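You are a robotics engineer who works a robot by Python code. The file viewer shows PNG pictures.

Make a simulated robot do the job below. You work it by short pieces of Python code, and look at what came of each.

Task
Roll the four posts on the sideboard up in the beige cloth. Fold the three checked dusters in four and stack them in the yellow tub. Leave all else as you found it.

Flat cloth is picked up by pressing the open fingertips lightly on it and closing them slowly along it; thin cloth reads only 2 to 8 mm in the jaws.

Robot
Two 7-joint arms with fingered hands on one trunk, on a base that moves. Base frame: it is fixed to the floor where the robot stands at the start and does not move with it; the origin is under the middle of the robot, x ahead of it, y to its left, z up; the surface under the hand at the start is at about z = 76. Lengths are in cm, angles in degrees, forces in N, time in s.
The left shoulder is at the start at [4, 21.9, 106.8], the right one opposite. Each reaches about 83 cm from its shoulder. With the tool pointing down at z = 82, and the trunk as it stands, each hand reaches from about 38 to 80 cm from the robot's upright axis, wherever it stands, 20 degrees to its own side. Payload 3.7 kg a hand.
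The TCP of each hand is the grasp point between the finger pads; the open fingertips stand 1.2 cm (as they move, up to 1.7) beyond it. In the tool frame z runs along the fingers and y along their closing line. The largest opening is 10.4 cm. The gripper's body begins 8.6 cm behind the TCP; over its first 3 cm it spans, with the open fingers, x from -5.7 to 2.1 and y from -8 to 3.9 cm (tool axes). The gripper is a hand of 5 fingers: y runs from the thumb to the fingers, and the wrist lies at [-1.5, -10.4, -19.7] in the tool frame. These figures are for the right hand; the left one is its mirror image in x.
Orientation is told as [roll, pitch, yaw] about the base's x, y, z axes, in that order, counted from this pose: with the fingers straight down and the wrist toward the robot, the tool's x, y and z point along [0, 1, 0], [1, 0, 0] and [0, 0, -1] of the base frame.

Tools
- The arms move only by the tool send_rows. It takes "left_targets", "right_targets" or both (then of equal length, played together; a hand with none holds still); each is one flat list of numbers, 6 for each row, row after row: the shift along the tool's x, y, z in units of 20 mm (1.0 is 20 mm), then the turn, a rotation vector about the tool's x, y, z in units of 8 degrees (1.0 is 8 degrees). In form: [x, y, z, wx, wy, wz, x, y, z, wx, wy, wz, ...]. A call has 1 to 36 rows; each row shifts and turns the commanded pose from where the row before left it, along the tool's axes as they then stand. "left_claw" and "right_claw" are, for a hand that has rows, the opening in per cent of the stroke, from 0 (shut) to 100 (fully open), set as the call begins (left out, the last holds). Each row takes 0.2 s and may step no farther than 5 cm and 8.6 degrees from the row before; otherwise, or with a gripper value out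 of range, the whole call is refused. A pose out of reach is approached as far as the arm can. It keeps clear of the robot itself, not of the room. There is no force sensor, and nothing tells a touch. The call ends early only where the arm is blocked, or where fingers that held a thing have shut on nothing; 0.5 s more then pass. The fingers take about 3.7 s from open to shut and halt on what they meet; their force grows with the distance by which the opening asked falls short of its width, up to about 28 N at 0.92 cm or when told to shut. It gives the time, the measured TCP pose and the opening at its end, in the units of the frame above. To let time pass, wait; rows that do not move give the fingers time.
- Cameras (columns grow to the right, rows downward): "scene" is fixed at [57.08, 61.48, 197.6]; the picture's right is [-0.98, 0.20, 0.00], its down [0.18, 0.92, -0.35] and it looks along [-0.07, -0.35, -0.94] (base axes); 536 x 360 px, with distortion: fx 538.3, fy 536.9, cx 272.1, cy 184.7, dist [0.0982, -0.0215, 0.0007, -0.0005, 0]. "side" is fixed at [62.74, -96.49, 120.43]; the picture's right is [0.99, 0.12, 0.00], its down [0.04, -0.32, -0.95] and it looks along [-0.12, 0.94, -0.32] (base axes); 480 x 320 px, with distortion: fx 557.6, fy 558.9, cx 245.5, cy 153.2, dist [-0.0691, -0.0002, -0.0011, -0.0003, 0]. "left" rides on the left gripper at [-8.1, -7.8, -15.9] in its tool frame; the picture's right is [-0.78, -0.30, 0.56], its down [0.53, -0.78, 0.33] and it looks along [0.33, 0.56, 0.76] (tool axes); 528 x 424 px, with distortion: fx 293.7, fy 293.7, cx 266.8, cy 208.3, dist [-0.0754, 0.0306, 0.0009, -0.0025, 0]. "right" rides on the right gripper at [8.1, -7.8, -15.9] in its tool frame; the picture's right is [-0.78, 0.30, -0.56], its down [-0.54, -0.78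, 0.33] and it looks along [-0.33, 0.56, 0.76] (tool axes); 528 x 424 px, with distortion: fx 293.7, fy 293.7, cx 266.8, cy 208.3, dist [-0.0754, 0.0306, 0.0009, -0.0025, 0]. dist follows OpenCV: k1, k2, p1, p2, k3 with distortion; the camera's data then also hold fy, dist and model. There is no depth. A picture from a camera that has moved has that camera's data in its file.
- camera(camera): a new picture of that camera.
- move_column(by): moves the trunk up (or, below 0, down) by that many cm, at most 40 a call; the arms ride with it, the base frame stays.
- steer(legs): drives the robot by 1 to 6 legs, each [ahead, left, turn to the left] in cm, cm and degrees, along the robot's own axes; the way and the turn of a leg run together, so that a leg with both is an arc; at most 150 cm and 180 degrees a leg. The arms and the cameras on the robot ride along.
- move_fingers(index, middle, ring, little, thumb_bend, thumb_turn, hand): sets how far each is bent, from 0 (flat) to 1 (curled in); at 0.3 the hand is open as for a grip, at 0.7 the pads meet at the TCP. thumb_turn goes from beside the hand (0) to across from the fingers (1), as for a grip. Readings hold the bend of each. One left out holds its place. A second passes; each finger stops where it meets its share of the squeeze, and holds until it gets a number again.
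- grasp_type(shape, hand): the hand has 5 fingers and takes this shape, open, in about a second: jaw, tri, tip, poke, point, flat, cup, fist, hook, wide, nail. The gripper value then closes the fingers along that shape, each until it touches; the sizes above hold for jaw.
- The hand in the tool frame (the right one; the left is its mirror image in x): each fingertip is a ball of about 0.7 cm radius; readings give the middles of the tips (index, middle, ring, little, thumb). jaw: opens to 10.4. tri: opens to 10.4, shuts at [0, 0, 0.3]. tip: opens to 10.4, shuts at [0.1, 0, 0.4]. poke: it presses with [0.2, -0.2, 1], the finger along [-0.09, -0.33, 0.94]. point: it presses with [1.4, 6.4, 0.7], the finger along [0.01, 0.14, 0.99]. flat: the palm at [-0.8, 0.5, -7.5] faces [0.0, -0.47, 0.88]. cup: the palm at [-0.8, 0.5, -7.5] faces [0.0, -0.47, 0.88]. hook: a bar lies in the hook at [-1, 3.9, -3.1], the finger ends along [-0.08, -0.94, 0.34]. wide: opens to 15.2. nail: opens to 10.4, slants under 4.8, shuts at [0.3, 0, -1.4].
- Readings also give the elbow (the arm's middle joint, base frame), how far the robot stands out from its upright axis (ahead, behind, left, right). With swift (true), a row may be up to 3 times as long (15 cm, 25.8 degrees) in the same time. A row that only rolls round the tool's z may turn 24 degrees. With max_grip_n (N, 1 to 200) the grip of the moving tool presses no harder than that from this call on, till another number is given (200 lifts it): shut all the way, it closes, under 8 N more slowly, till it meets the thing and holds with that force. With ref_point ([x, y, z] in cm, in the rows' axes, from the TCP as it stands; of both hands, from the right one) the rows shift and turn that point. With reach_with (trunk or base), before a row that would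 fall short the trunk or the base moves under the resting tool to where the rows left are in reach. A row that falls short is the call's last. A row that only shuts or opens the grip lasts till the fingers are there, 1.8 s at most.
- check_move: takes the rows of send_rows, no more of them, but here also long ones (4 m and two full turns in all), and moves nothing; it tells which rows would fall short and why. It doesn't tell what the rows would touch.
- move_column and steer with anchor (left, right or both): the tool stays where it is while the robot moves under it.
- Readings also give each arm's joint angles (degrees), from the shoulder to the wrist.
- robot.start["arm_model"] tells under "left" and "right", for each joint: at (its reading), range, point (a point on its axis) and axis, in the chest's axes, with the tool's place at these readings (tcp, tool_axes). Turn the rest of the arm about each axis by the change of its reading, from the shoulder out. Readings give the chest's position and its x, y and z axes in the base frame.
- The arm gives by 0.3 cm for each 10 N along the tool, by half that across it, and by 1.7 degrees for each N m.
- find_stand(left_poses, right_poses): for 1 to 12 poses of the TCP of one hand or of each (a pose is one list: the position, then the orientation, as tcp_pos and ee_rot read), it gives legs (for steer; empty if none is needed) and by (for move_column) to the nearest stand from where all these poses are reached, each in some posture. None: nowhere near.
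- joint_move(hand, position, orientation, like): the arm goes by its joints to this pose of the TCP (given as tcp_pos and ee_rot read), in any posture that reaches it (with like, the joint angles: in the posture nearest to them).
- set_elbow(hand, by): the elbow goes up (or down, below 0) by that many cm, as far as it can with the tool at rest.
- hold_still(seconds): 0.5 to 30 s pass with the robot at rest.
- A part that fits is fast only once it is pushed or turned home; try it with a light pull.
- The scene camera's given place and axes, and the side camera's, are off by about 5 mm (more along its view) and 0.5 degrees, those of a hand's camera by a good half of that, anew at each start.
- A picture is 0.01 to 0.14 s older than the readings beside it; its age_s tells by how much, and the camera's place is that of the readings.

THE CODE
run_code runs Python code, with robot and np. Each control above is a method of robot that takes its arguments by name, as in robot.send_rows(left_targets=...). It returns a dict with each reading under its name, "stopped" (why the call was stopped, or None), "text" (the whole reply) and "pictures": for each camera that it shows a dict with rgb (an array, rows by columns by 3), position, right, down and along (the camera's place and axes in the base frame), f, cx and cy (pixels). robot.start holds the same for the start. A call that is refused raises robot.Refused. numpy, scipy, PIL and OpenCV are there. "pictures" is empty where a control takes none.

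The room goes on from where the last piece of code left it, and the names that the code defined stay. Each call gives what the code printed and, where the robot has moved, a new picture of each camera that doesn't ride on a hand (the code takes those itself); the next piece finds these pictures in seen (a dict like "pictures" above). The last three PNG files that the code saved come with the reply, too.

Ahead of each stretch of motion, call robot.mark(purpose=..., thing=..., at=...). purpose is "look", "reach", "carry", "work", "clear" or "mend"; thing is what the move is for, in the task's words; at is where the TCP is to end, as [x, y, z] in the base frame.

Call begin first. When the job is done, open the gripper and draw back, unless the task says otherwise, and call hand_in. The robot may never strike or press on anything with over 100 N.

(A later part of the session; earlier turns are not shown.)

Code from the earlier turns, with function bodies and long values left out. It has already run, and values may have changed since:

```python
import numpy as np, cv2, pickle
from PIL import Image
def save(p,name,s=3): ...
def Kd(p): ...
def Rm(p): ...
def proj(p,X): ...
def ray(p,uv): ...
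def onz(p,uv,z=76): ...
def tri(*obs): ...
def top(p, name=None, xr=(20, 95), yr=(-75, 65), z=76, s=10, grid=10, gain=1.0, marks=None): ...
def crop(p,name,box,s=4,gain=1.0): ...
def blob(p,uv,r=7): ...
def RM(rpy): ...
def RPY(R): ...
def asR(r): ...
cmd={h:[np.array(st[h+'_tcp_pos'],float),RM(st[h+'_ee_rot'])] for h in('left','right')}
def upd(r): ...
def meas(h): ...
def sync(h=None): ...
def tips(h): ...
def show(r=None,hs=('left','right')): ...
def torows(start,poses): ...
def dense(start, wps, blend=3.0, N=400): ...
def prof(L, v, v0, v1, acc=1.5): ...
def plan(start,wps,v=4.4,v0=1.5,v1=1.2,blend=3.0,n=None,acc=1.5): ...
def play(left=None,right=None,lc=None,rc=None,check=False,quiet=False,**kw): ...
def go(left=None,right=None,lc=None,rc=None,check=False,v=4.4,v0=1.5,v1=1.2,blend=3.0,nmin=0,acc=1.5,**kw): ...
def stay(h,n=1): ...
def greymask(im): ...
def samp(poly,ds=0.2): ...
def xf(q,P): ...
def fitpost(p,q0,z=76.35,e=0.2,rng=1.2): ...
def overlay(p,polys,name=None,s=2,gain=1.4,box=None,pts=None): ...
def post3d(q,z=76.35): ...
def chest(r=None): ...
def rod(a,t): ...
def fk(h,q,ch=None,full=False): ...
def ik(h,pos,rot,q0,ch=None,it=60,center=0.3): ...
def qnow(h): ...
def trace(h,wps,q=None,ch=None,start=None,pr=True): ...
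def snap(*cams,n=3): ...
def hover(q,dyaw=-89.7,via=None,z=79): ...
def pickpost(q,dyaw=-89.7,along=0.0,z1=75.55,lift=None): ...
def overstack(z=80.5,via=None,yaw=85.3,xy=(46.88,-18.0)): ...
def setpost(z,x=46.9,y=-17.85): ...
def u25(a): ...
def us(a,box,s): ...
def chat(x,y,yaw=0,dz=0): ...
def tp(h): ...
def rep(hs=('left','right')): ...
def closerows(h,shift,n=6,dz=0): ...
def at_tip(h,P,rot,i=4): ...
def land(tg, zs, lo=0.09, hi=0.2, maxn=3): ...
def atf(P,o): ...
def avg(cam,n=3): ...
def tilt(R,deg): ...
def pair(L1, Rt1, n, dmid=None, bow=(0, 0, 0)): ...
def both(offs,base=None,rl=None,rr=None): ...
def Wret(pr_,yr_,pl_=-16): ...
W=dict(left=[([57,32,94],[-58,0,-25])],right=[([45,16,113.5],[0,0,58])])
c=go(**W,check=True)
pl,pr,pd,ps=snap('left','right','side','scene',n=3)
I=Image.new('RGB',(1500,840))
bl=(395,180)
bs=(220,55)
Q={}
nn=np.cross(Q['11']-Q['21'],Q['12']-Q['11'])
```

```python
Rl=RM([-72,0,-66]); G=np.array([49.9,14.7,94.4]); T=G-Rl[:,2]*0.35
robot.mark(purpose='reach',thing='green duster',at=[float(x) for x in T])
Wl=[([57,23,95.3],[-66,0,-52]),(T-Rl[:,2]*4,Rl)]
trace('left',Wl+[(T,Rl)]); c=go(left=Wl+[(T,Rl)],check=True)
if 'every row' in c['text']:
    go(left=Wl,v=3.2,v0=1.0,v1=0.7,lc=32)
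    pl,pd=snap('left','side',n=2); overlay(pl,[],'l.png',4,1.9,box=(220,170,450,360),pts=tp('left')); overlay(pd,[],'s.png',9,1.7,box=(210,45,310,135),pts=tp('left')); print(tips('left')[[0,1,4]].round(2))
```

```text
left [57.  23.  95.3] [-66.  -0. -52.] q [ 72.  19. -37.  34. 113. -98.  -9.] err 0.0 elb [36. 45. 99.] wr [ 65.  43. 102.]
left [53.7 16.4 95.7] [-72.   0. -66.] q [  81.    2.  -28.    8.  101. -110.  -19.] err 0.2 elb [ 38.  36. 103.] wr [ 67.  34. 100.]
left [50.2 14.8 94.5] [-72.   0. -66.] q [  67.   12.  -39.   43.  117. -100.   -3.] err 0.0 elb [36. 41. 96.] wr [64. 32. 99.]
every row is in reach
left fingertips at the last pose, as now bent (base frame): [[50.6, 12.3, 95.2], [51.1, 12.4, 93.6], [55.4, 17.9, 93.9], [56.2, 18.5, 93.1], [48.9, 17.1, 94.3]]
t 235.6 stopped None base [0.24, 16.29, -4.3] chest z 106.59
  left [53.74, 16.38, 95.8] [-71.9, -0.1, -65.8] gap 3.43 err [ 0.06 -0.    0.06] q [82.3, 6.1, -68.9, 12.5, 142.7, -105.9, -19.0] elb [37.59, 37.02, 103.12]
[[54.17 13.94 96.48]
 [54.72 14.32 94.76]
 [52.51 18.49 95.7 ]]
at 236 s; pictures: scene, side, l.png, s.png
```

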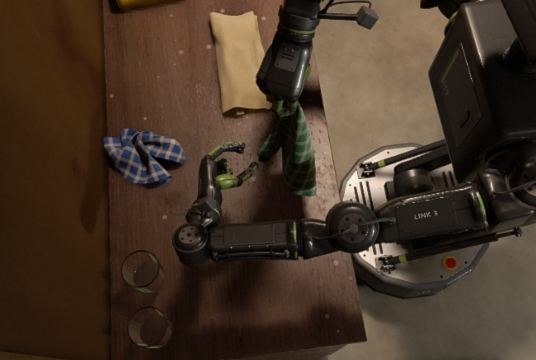

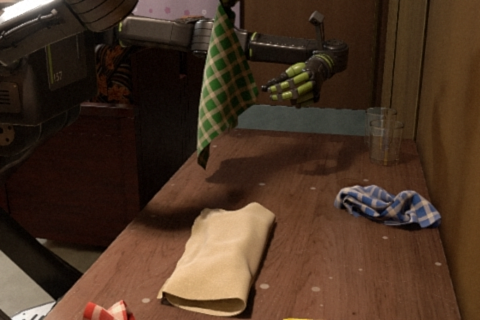

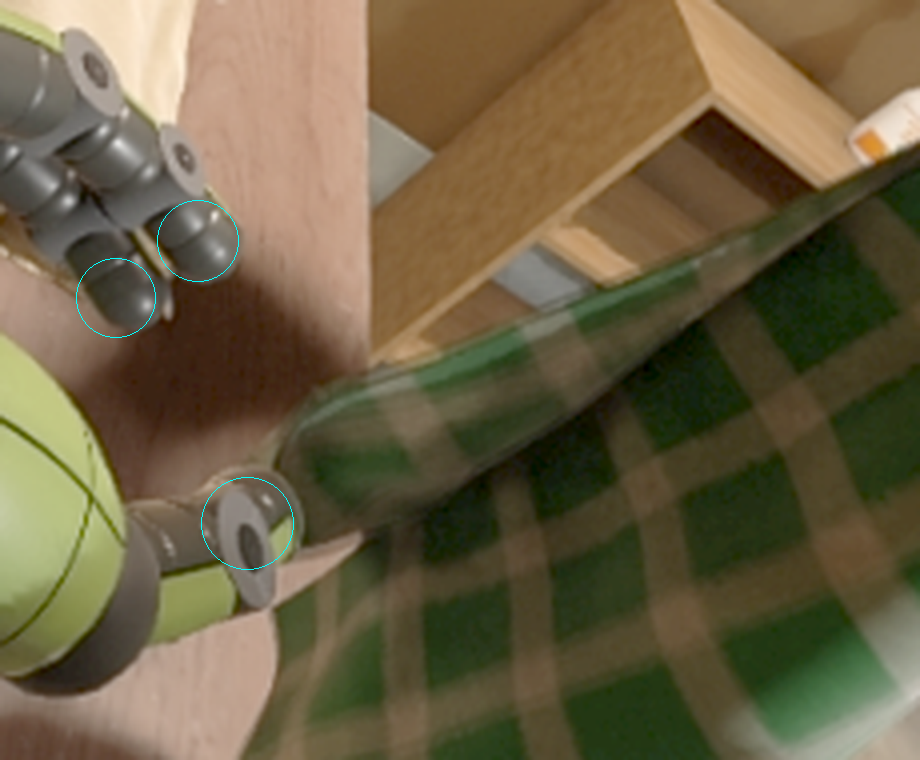

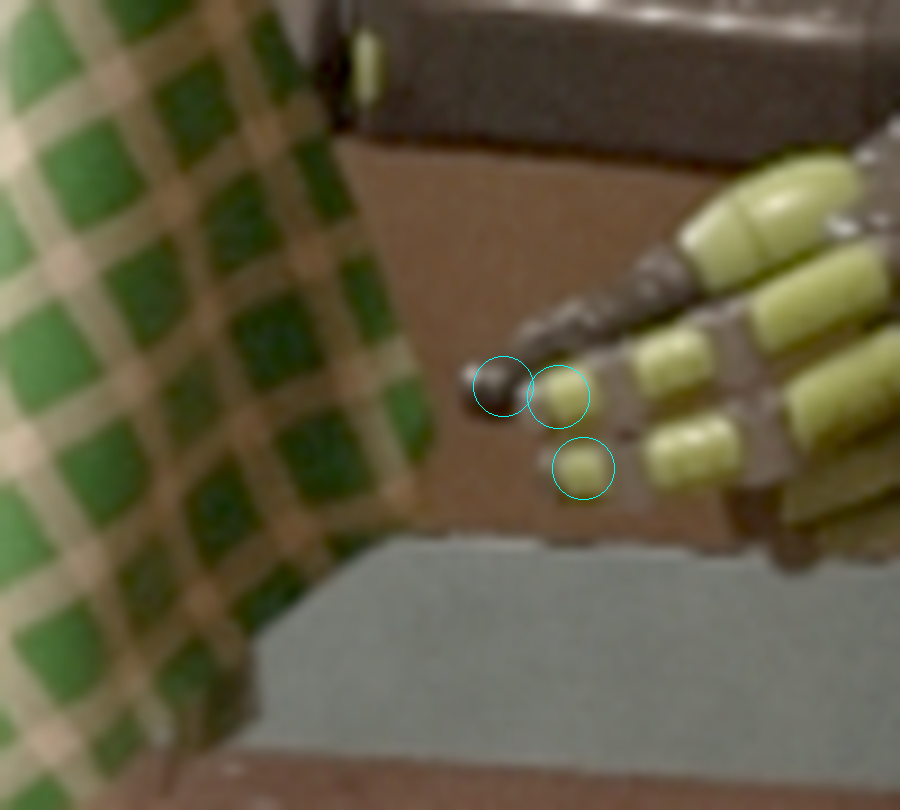

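```python
pl,pd=snap('left','side',n=1); overlay(pl,[],'l.png',6,2.0,box=(250,220,400,330),pts=[Q['11'],Q['12'],Q['13']]); overlay(pd,[],'s.png',12,1.7,box=(225,60,285,120),pts=[Q['11'],Q['12'],Q['13']])
```

```text
at 236 s; pictures: l.png, s.png
```

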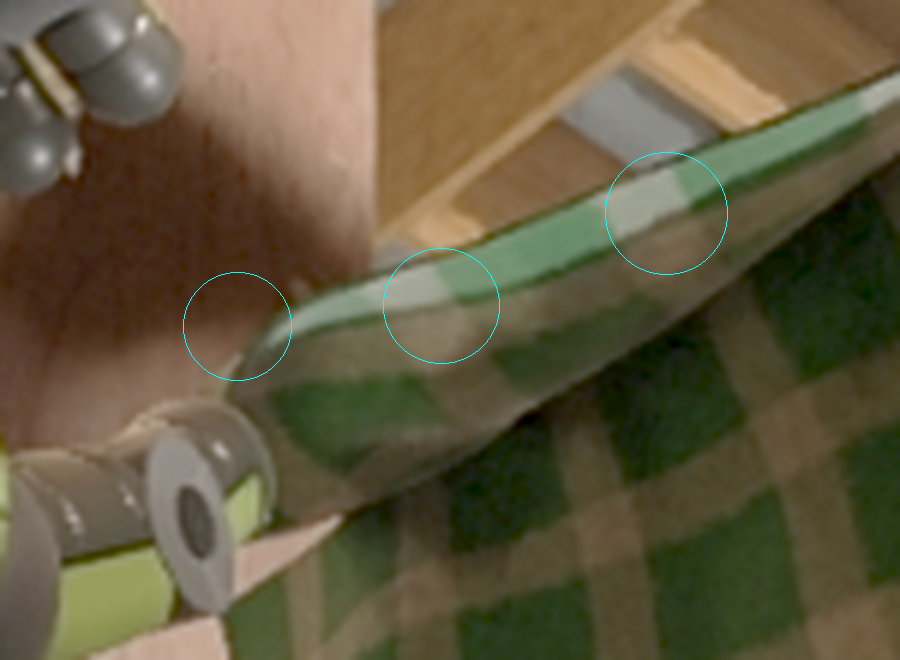

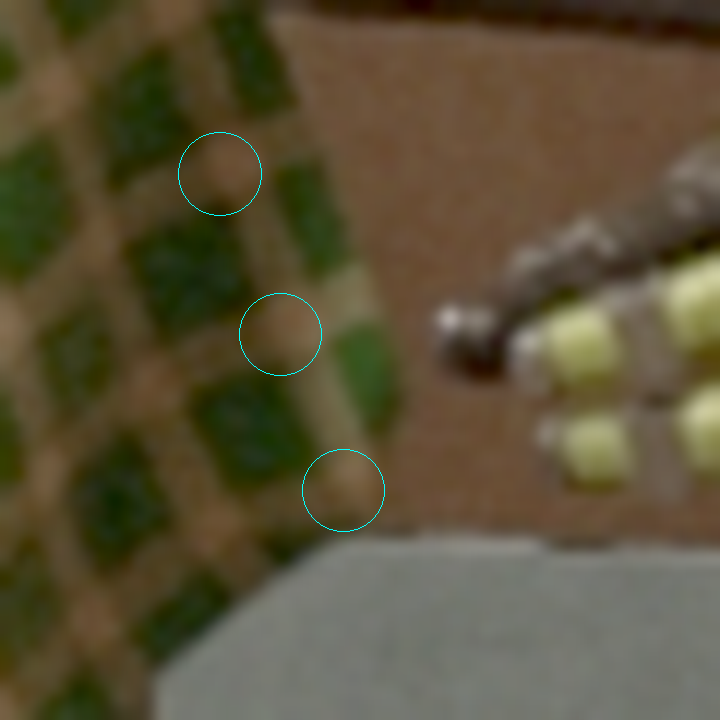

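```python
T2=T+[0.15,0.3,0]
go(left=[(T2,Rl)],v=1.4,v0=0.8,v1=0.5)
play(left=stay('left',8),lc=0,max_grip_n=15); rep(['left'])
pl,pd=snap('left','side',n=1); overlay(pl,[],'l.png',5,2.0,box=(220,190,400,330),pts=tp('left')); overlay(pd,[],'s.png',9,1.7,box=(210,45,310,135),pts=tp('left'))
print(np.linalg.norm(tips('left')[[0,1,4]].mean(0)-tips('right')[[0,1,4]].mean(0)))
```

```text
t 237.3 stopped None base [0.24, 16.29, -4.3] chest z 106.56
  left [50.38, 15.08, 94.51] [-71.7, -0.1, -65.8] gap 3.43 err [ 0.03 -0.06  0.  ] q [73.6, 18.3, -63.6, 44.5, 139.7, -91.7, -8.8] elb [36.32, 43.91, 98.79]
t 241.3 stopped None base [0.24, 16.29, -4.3] chest z 106.56
  left [50.39, 15.1, 94.52] [-71.7, -0.1, -65.8] gap 0.0 err [ 0.04 -0.04  0.01] q [73.7, 18.3, -63.6, 44.4, 139.7, -91.7, -8.8] elb [36.29, 43.79, 98.82]
    left tips [[-0.87, 0.07, 0.36], [0.68, 0.04, 0.45], [0.08, -1.0, 0.4]] world z [95.23 93.73 94.32]
19.273187269357763
at 242 s; pictures: scene, side, l.png, s.png
```

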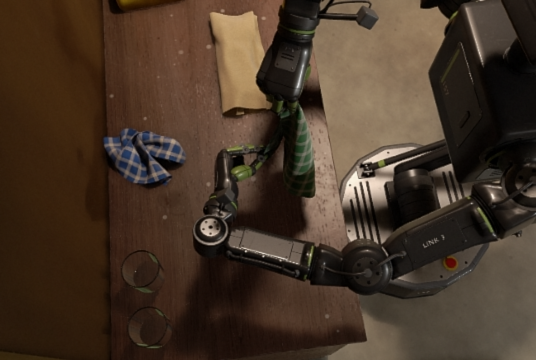

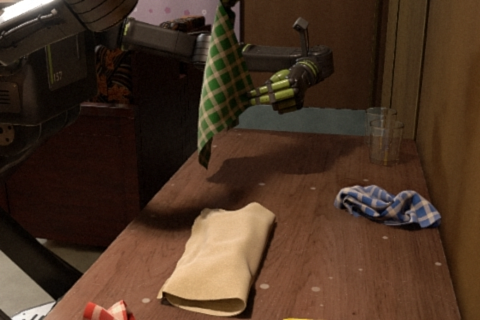

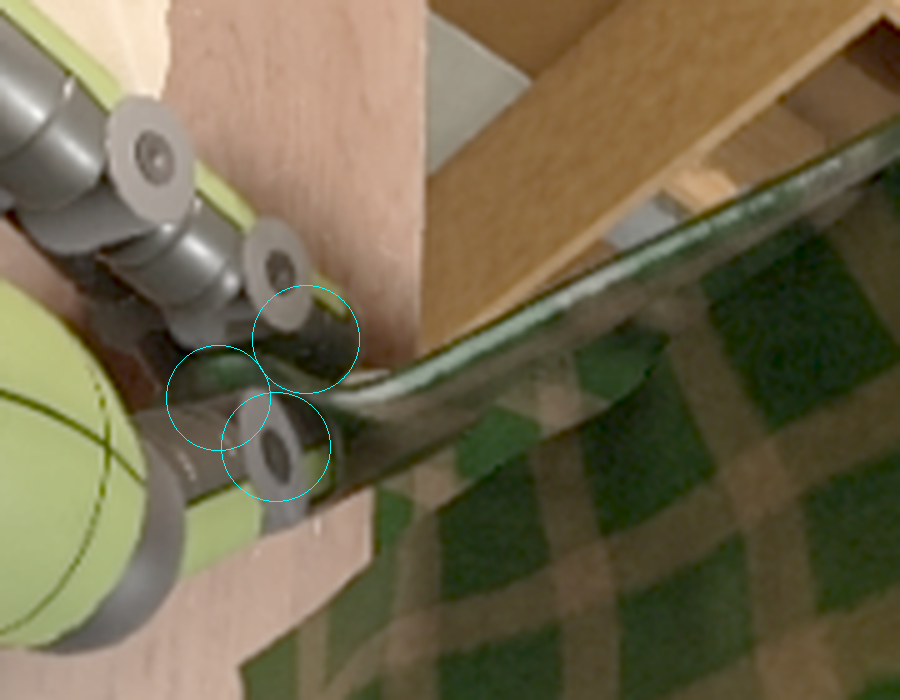

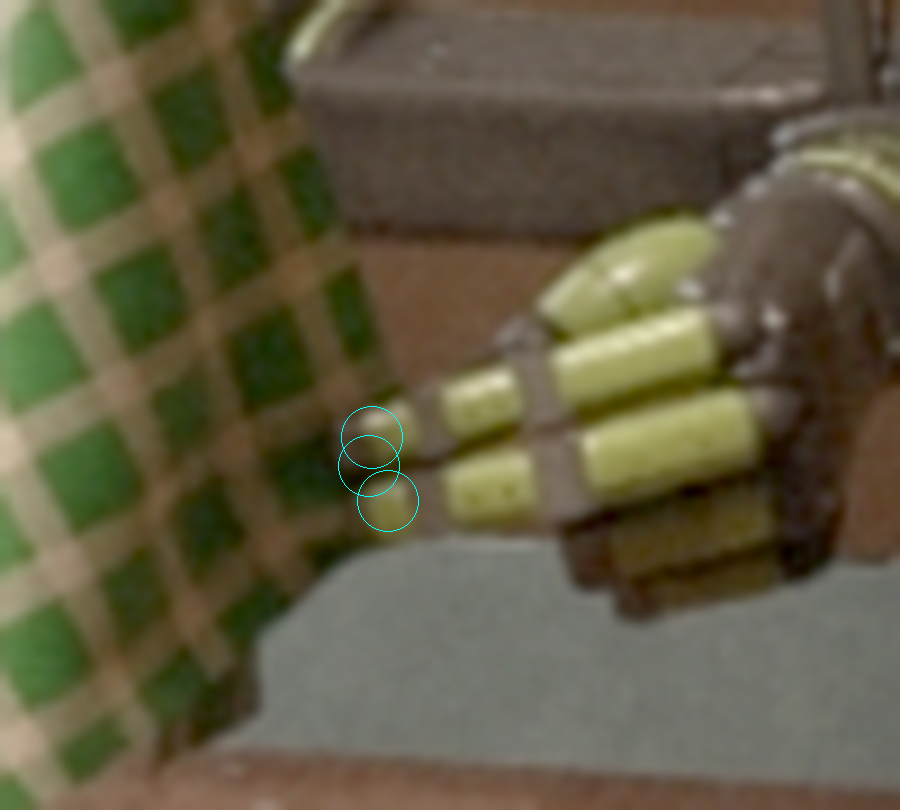

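```python
robot.mark(purpose='work',thing='green duster',at=[42.3,8.5,106])
Lp,Rp=pair(([44.0,31.5,105.5],[-15,0,-10]),([42.3,8.6,105.5],[10,0,5]),18,dmid=19.5,bow=(1.5,0,1.5))
c=play(Lp,Rp,check=True)
if 'every row' in c['text']:
    play(Lp+[Lp[-1]]*2,Rp+[Rp[-1]]*2)
    pl,pr,pd,ps=snap('left','right','side','scene',n=1); overlay(pl,[],'l.png',2,1.3,pts=tp('left')); overlay(pr,[],'r.png',2,1.3,pts=tp('right')); crop(pd,'s.png',(120,0,360,220),4,1.3); rep()
```

```text
every row is in reach
left fingertips at the last pose, as now bent (base frame): [[43.9, 30.5, 105.4], [44.1, 32.0, 104.8], [44.1, 35.6, 111.2], [44.4, 36.9, 111.4], [42.9, 31.6, 105.1]]
right fingertips at the last pose, as now bent (base frame): [[42.5, 8.9, 105.2], [42.6, 7.2, 104.9], [42.1, 4.8, 111.5], [42.2, 3.5, 111.8], [42.0, 8.0, 105.2]]
t 245.9 stopped None base [0.24, 16.29, -4.3] chest z 106.58
  left [43.95, 31.53, 105.61] [-14.9, -0.1, -9.7] gap 0.0 err [-0.05  0.03  0.11] q [105.5, 62.3, -70.2, 120.9, 90.0, -82.9, 61.2] elb [23.8, 63.81, 111.7]
  right [42.24, 8.35, 105.5] [9.9, 0.1, 5.0] gap 0.0 err [-0.06 -0.25  0.  ] q [105.0, 35.1, -69.7, 116.4, -99.0, 91.1, -104.6] elb [27.2, -24.51, 114.29]
    left tips [[-0.87, 0.07, 0.36], [0.8, -0.08, 0.36], [0.08, -1.0, 0.4]] world z [105.49 105.06 105.2 ]
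    right tips [[0.43, 0.21, 0.44], [-1.24, 0.19, 0.36], [-0.42, -0.25, 0.3]] world z [105.14 104.93 105.13]
at 246 s; pictures: scene, side, l.png, r.png, s.png
```

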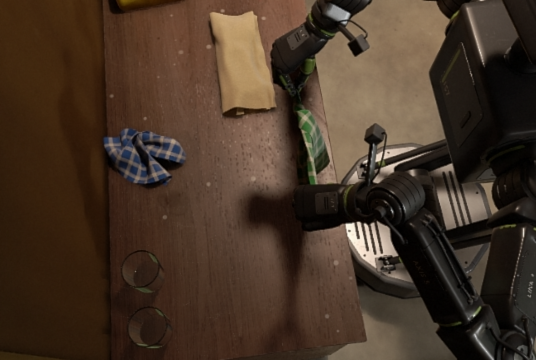

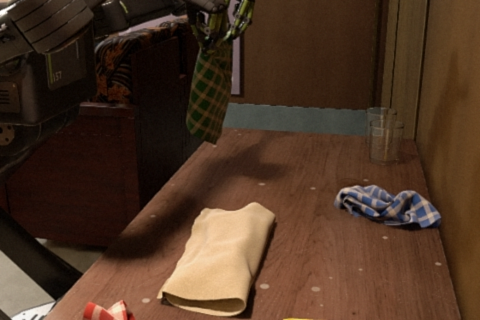

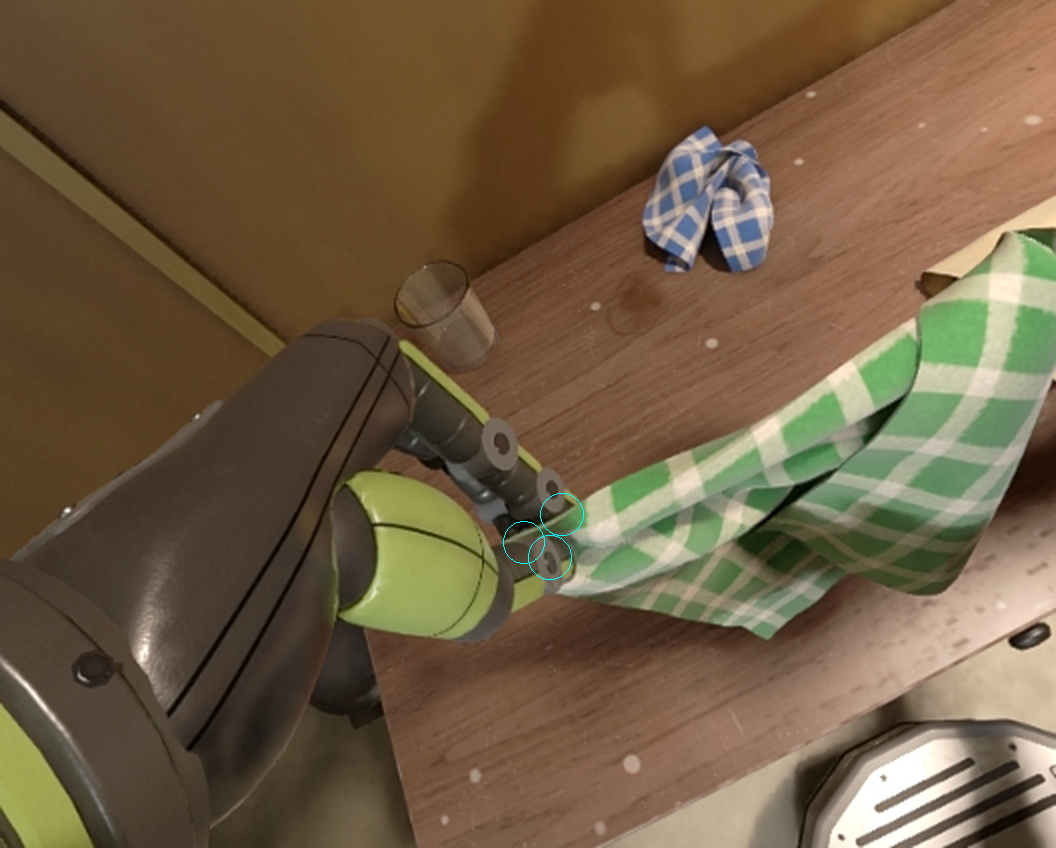

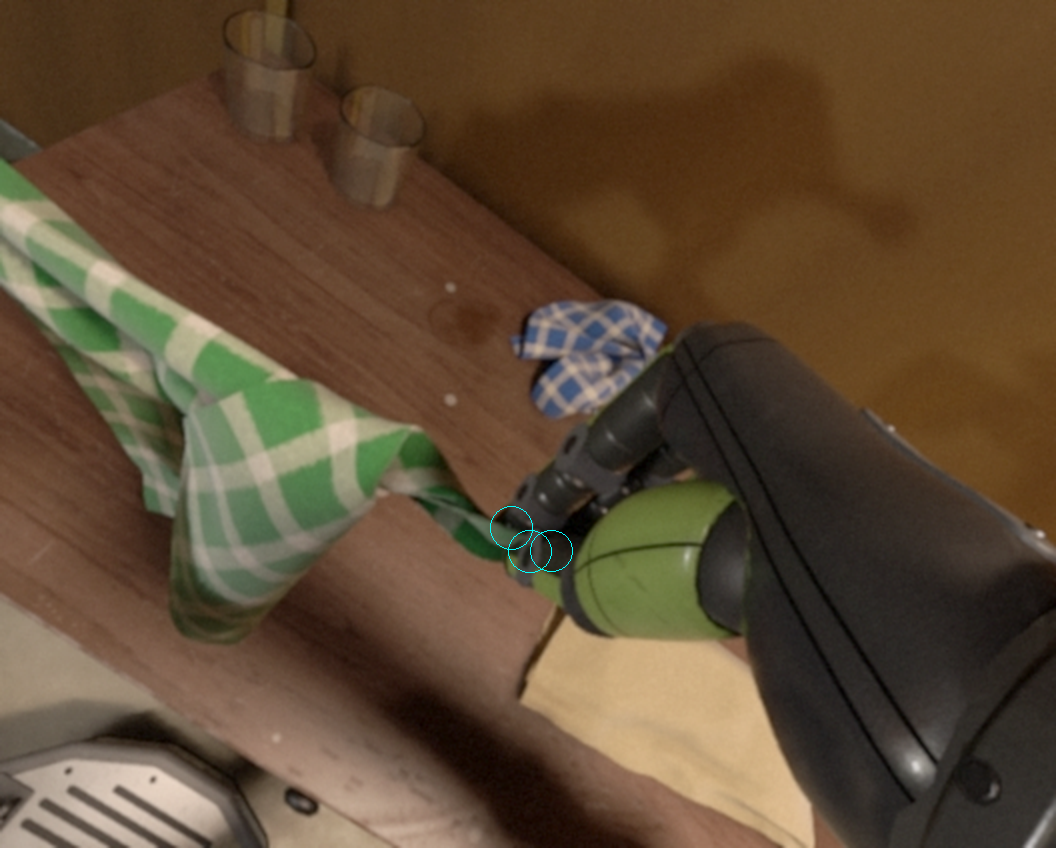

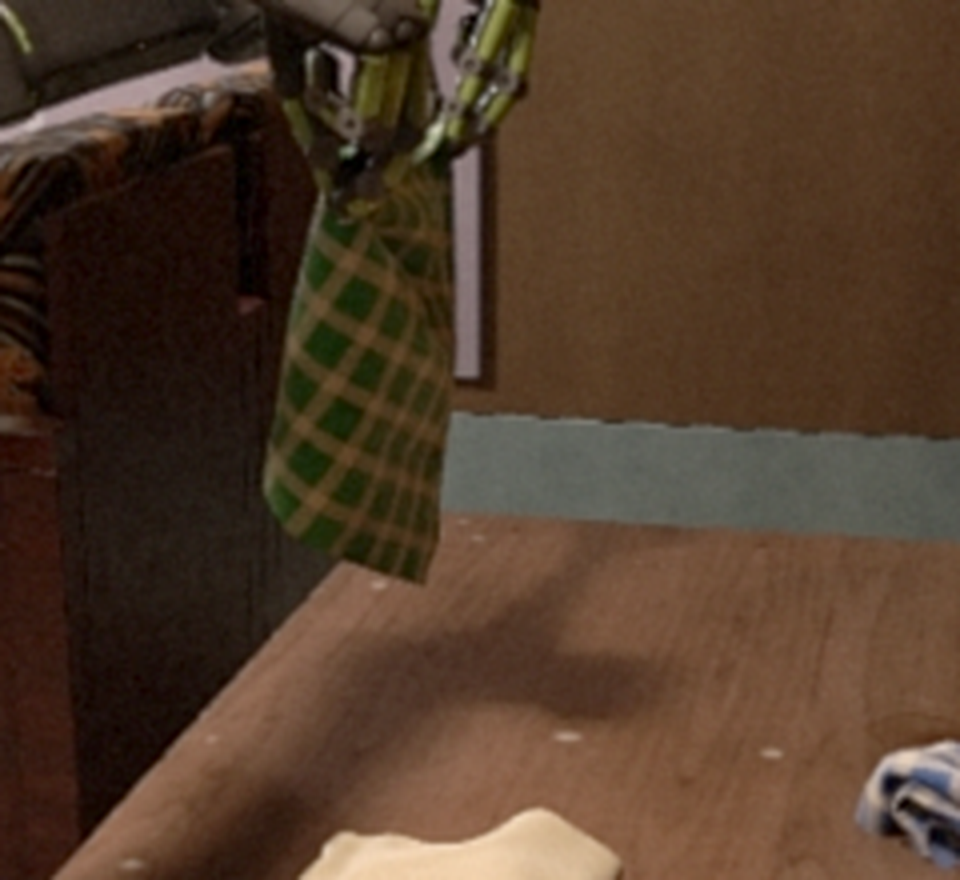

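```python
pl,pr,pd,ps=snap('left','right','side','scene',n=3)
crop(pr,'r.png',(70,160,300,330),5.5,1.8); crop(pl,'l.png',(360,90,528,330),4.5,1.5); crop(ps,'t.png',(270,60,345,200),8,1.8)
```

```text
at 251 s; pictures: r.png, l.png, t.png
```

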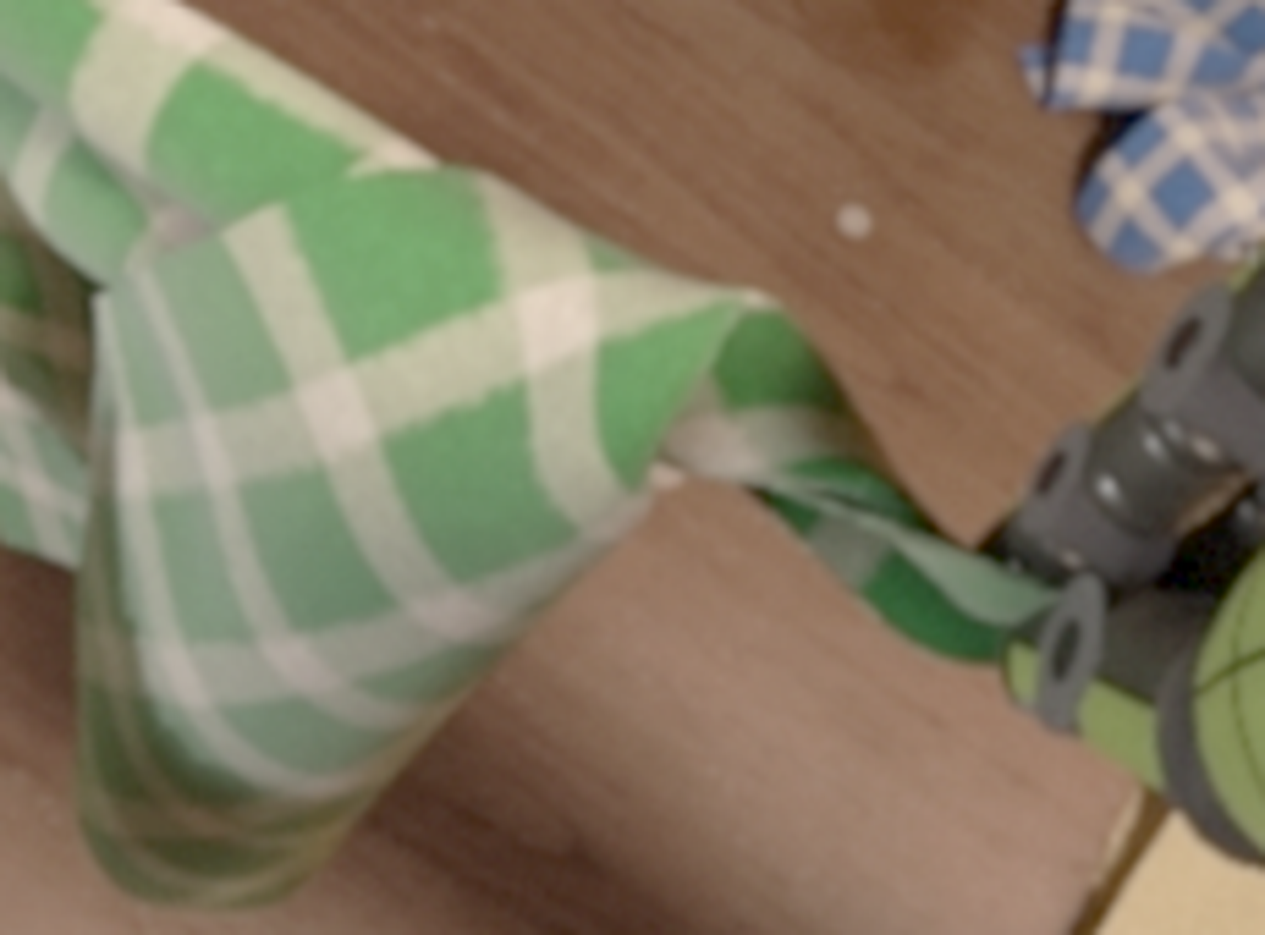

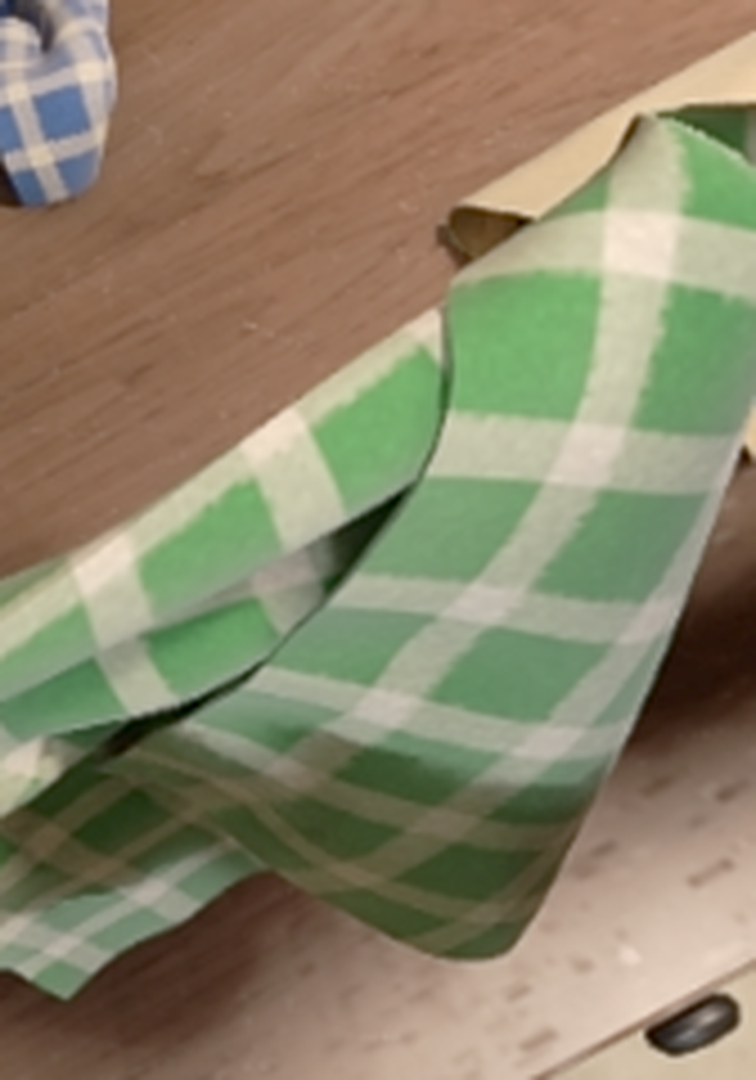

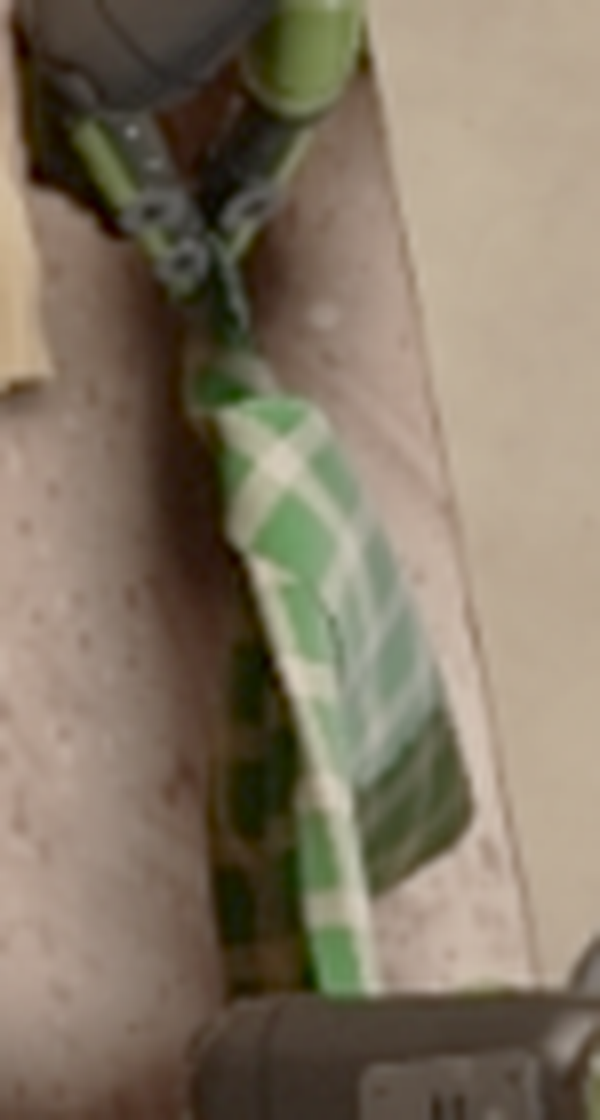

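```python
robot.mark(purpose='mend',thing='green duster',at=[48,4,93])
Lp,Rp=pair(([50,25,114.5],[22,0,-10]),([50,11,98],[48,0,0]),13,dmid=21.5)
c=play(Lp,Rp,check=True)
if 'every row' in c['text']:
    play(Lp,Rp)
    p=cmd['right'][0]
    rows=stay('right',2)+plan(cmd['right'],[(p+[-0.5,-4,0],[52,0,0]),([48,3,93],[58,0,0])],v=2.2,v0=0.6,v1=0.8,acc=0.6)
    play(right=rows,rc=32)
    upd(robot.hold_still(seconds=1.0))
    pl,pr,pd,ps=snap('left','right','side','scene',n=1); overlay(pl,[],'l.png',2,1.3,pts=tp('left')); overlay(pr,[],'r.png',2,1.3,pts=tp('right')); crop(pd,'s.png',(120,0,360,220),4,1.3); rep()
```

```text
every row is in reach
left fingertips at the last pose, as now bent (base frame): [[49.9, 24.3, 113.8], [50.0, 25.8, 114.4], [49.4, 24.9, 121.6], [49.5, 25.8, 122.5], [48.9, 25.3, 114.1]]
right fingertips at the last pose, as now bent (base frame): [[50.3, 11.3, 98.1], [50.1, 10.2, 96.8], [49.5, 4.3, 100.5], [49.5, 3.1, 100.0], [49.7, 10.7, 97.6]]
t 255.0 stopped None base [0.24, 16.29, -4.3] chest z 106.65
  left [49.89, 25.02, 114.55] [22.1, -0.4, -9.8] gap 0.0 err [-0.11  0.02  0.05] q [128.7, 25.4, -90.1, 92.4, 82.6, -102.1, 48.6] elb [29.88, 47.89, 125.22]
  right [50.01, 10.76, 98.05] [48.0, 0.0, 0.0] gap 0.0 err [ 0.01 -0.24  0.05] q [76.4, 44.7, -65.9, 113.3, -111.8, 51.8, -97.6] elb [24.2, -28.59, 101.91]
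t 258.2 stopped None base [0.24, 16.29, -4.3] chest z 106.64
  right [48.01, 2.71, 93.06] [57.8, -0.2, 0.0] gap 3.36 err [ 0.01 -0.29  0.06] q [61.1, 61.7, -63.0, 115.2, -96.4, 31.8, -116.7] elb [15.39, -33.91, 99.49]
    left tips [[-0.87, 0.07, 0.36], [0.8, -0.08, 0.36], [0.08, -1.0, 0.4]] world z [113.91 114.54 114.22]
    right tips [[0.94, 2.35, 0.35], [-0.91, 2.43, 0.42], [-0.07, -2.56, 0.32]] world z [93.7  92.09 92.84]
at 260 s; pictures: scene, side, l.png, r.png, s.png
```

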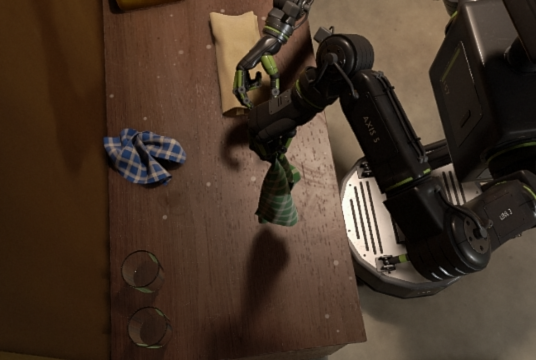

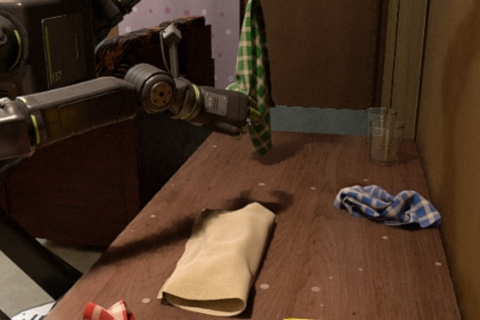

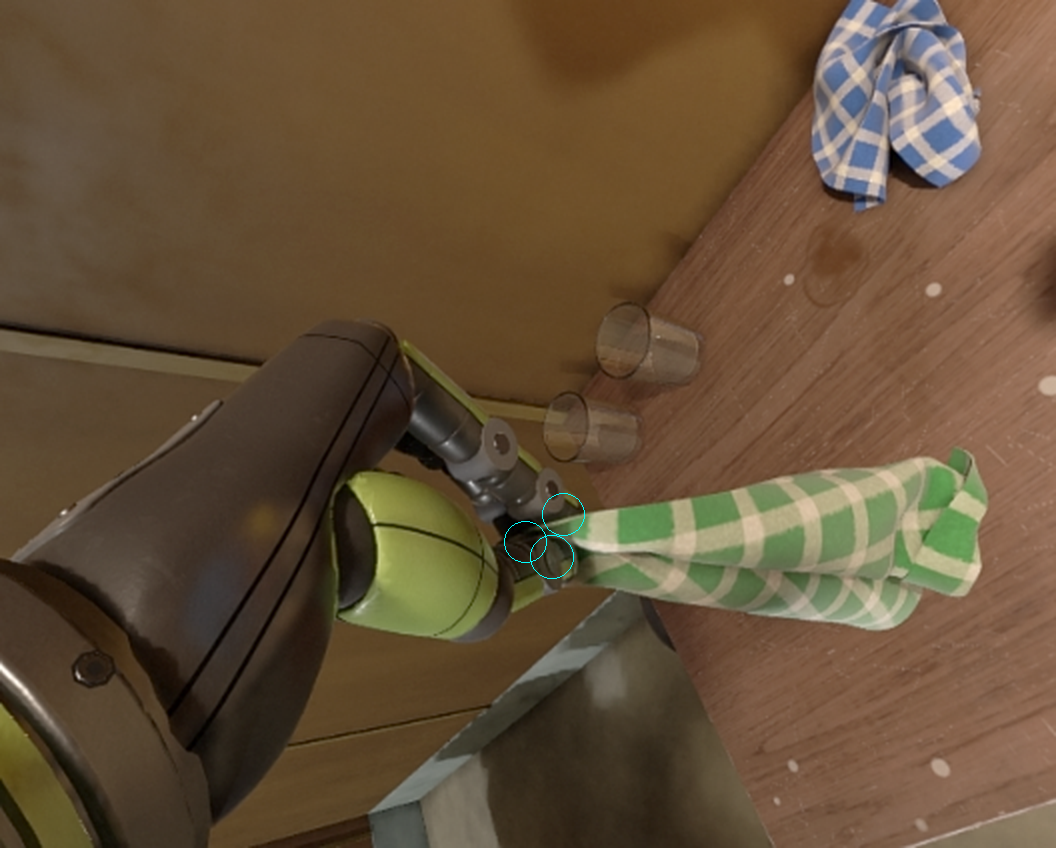

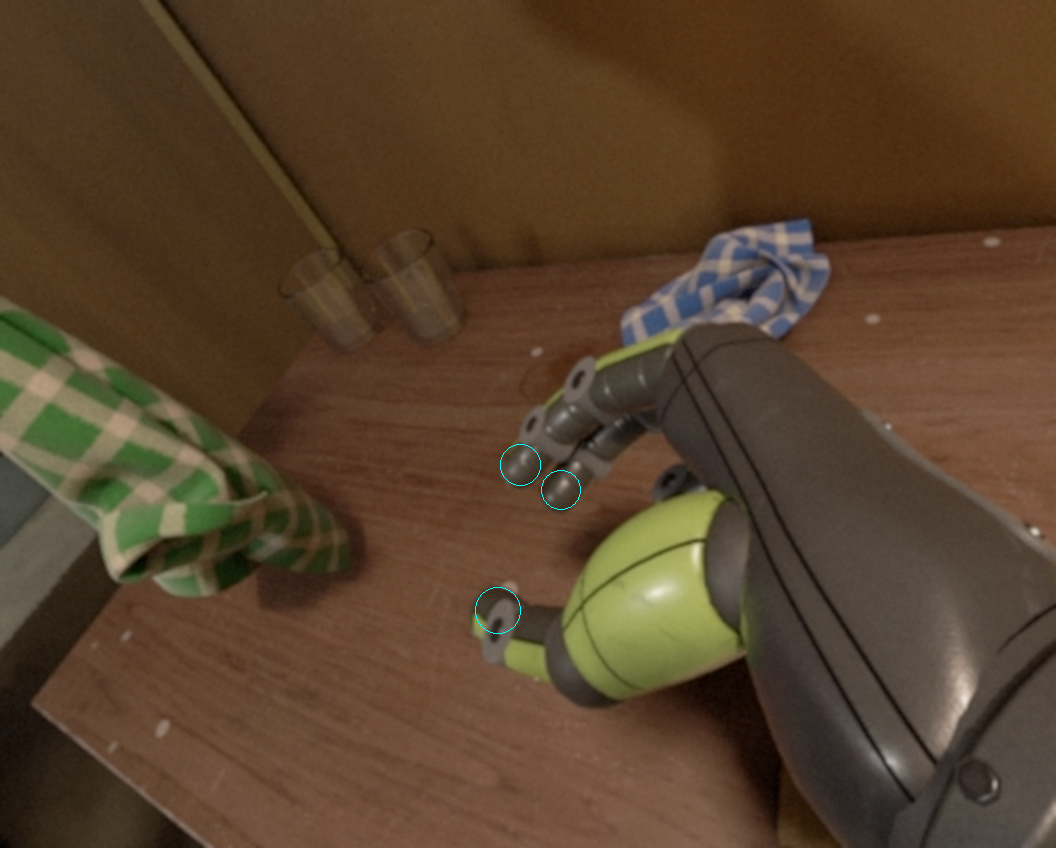

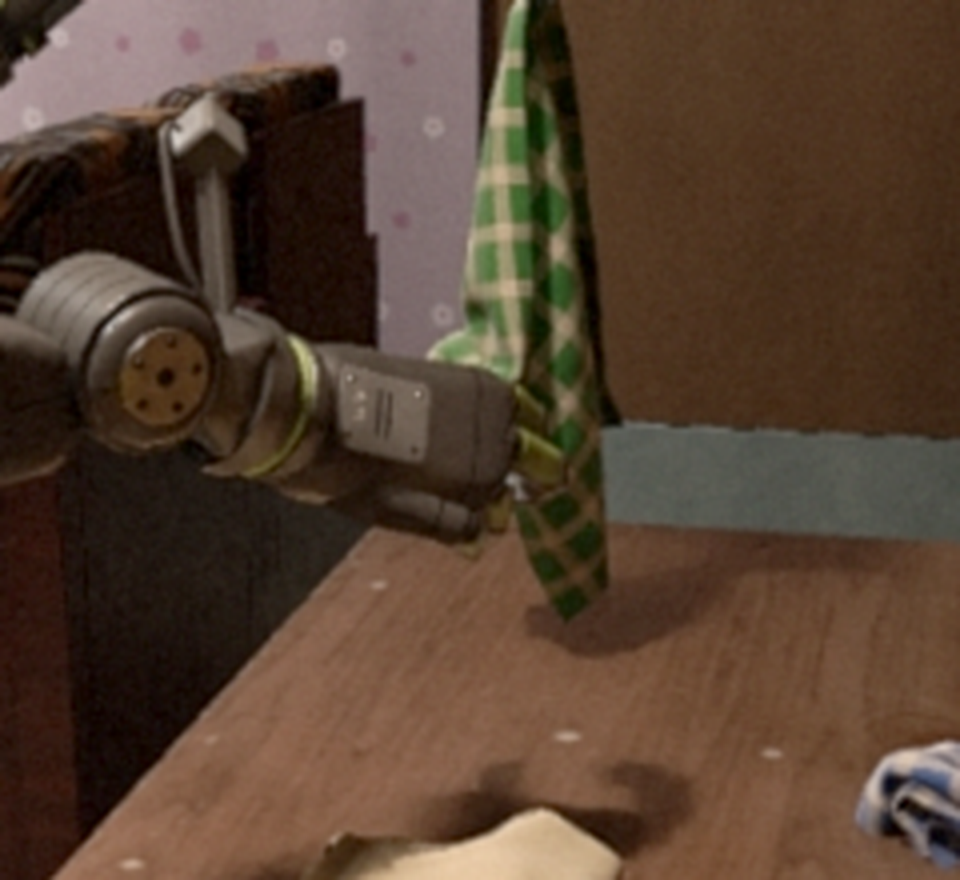

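```python
pl,pr,pd,ps=snap('left','right','side','scene',n=2)
crop(pr,'r.png',(20,185,190,310),7,1.7); crop(pl,'l.png',(400,205,510,325),8,1.4)
I=Image.new('RGB',(1500,900)); I.paste(crop(ps,None,(250,145,310,235),10,1.8),(0,0)); I.paste(crop(pd,None,(215,55,285,145),10,1.6),(620,0)); I.save('t.png')
```

```text
at 264 s; pictures: r.png, l.png, t.png
```

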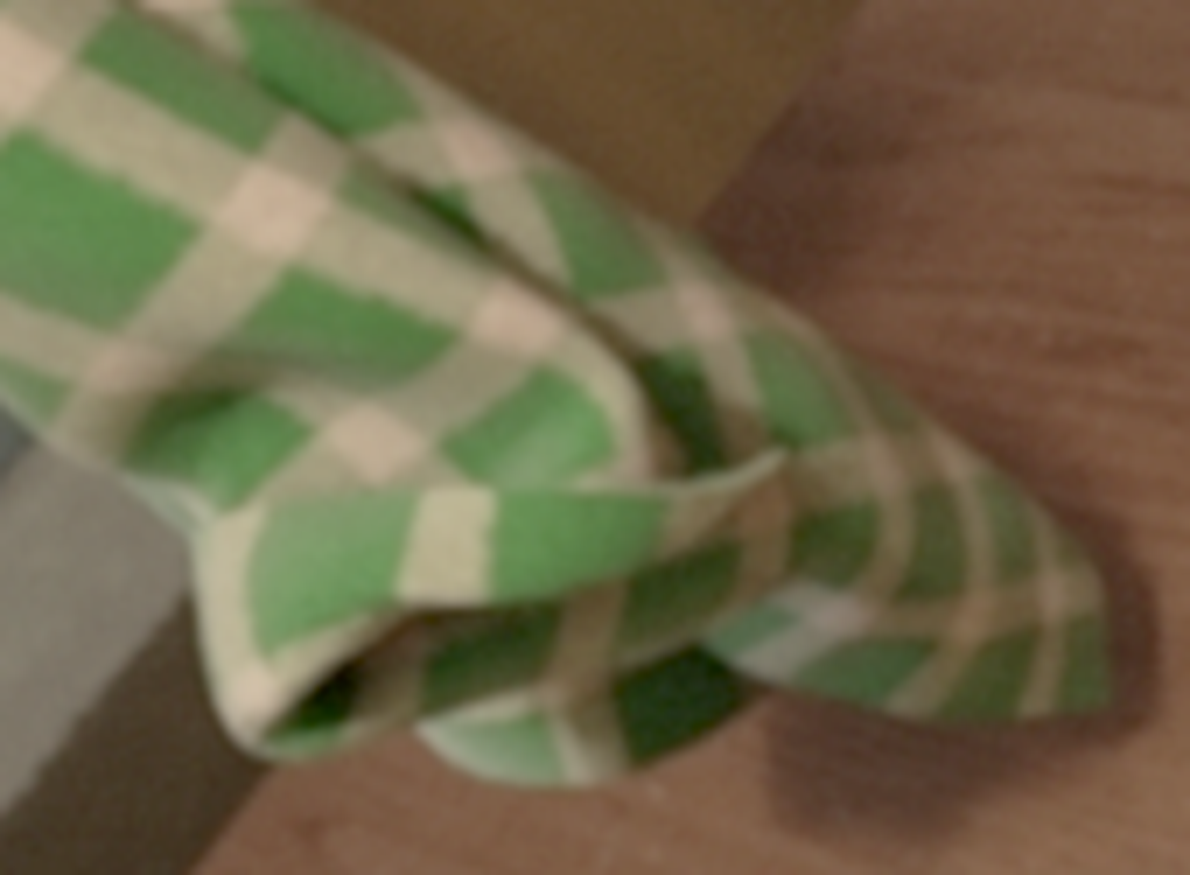

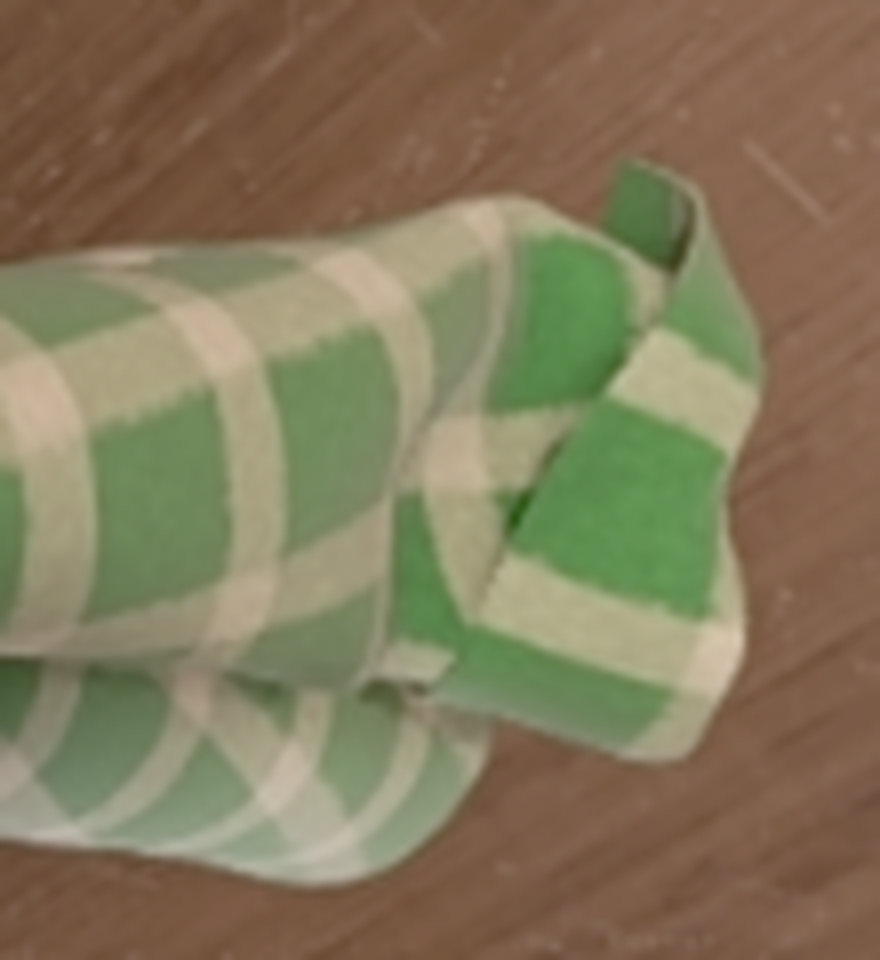

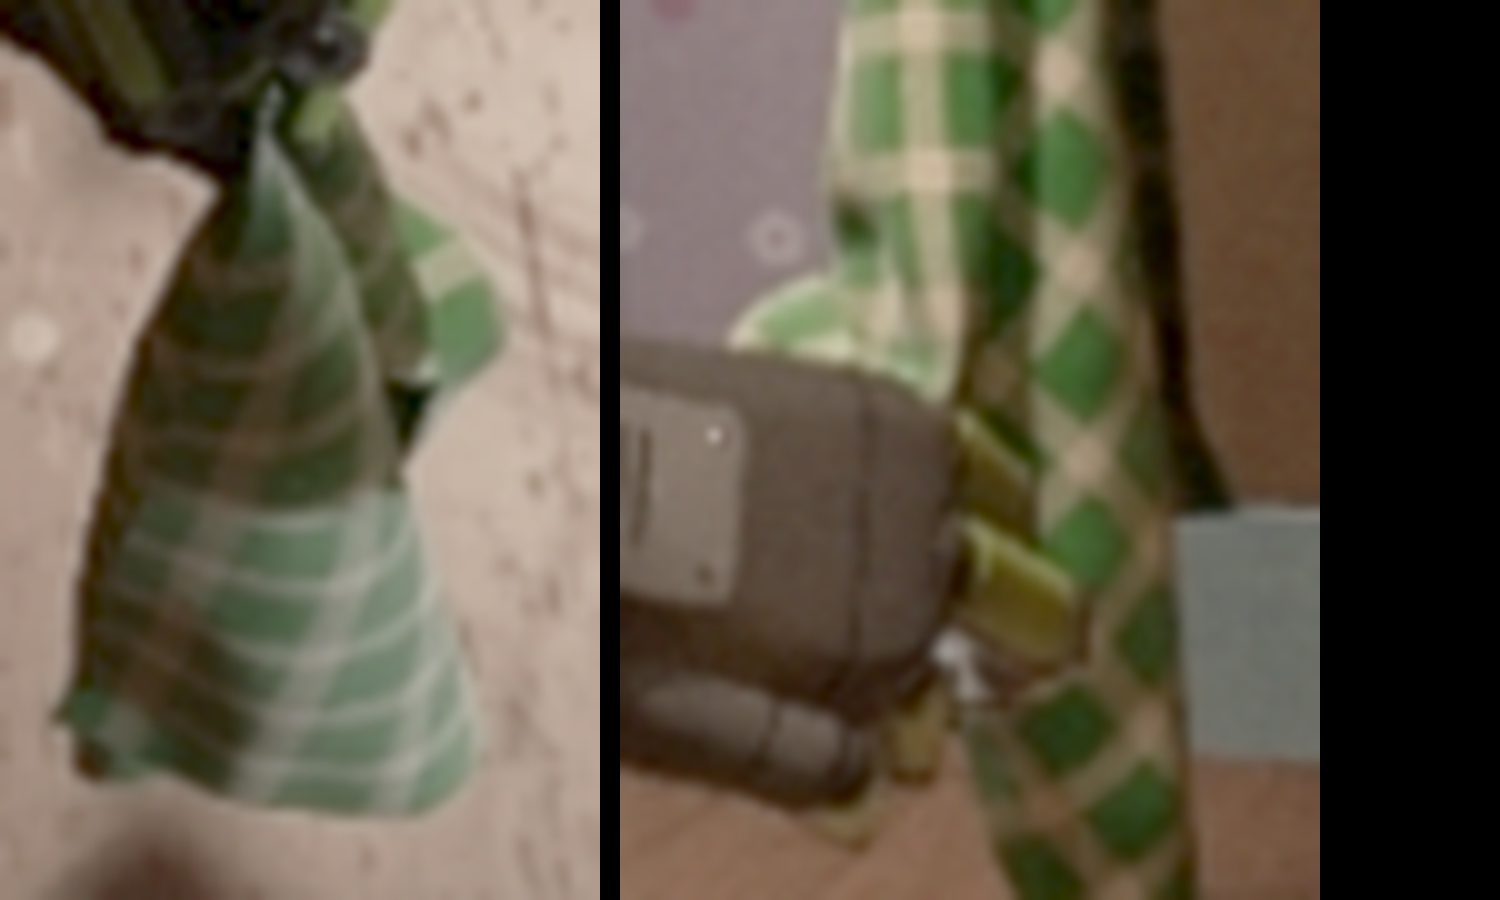

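```python
br=(20,185);bl=(400,205)
for n,a,b in [('tip',(780,455),(628,160)),('e1',(700,490),(690,190)),('e2',(455,490),(640,355)),('e3',(235,515),(495,585)),('s2low',(440,595),(740,420)),('s3low',(250,690),(715,665)),('x1',(512,320),(480,215)),('x2',(272,205),(355,280)),('x3',(378,440),(452,445))]:
    print(n,tri((pr,us(a,br,7)),(pl,us(b,bl,8))))
print('D',tri((ps,us((55,715),(250,145),10)),(pd,us((608,508),(215,55),10))))
```

```text
tip (array([49.4 , 18.55, 91.39]), [0.12, 0.12])
e1 (array([48.31, 18.2 , 92.39]), [0.19, 0.19])
e2 (array([46.85, 19.62, 94.41]), [0.15, 0.15])
e3 (array([45.82, 22.52, 95.08]), [0.18, 0.18])
s2low (array([45.75, 19.54, 93.8 ]), [0.2, 0.2])
s3low (array([44.01, 21.69, 93.93]), [0.15, 0.15])
x1 (array([48.94, 19.5 , 95.23]), [0.17, 0.17])
x2 (array([48.5 , 20.33, 98.1 ]), [0.16, 0.16])
x3 (array([47.42, 21.89, 94.5 ]), [0.18, 0.18])
D (array([53.98, 27.58, 89.66]), [0.05, 0.05])
at 264 s; pictures: none, as the robot has not moved
```

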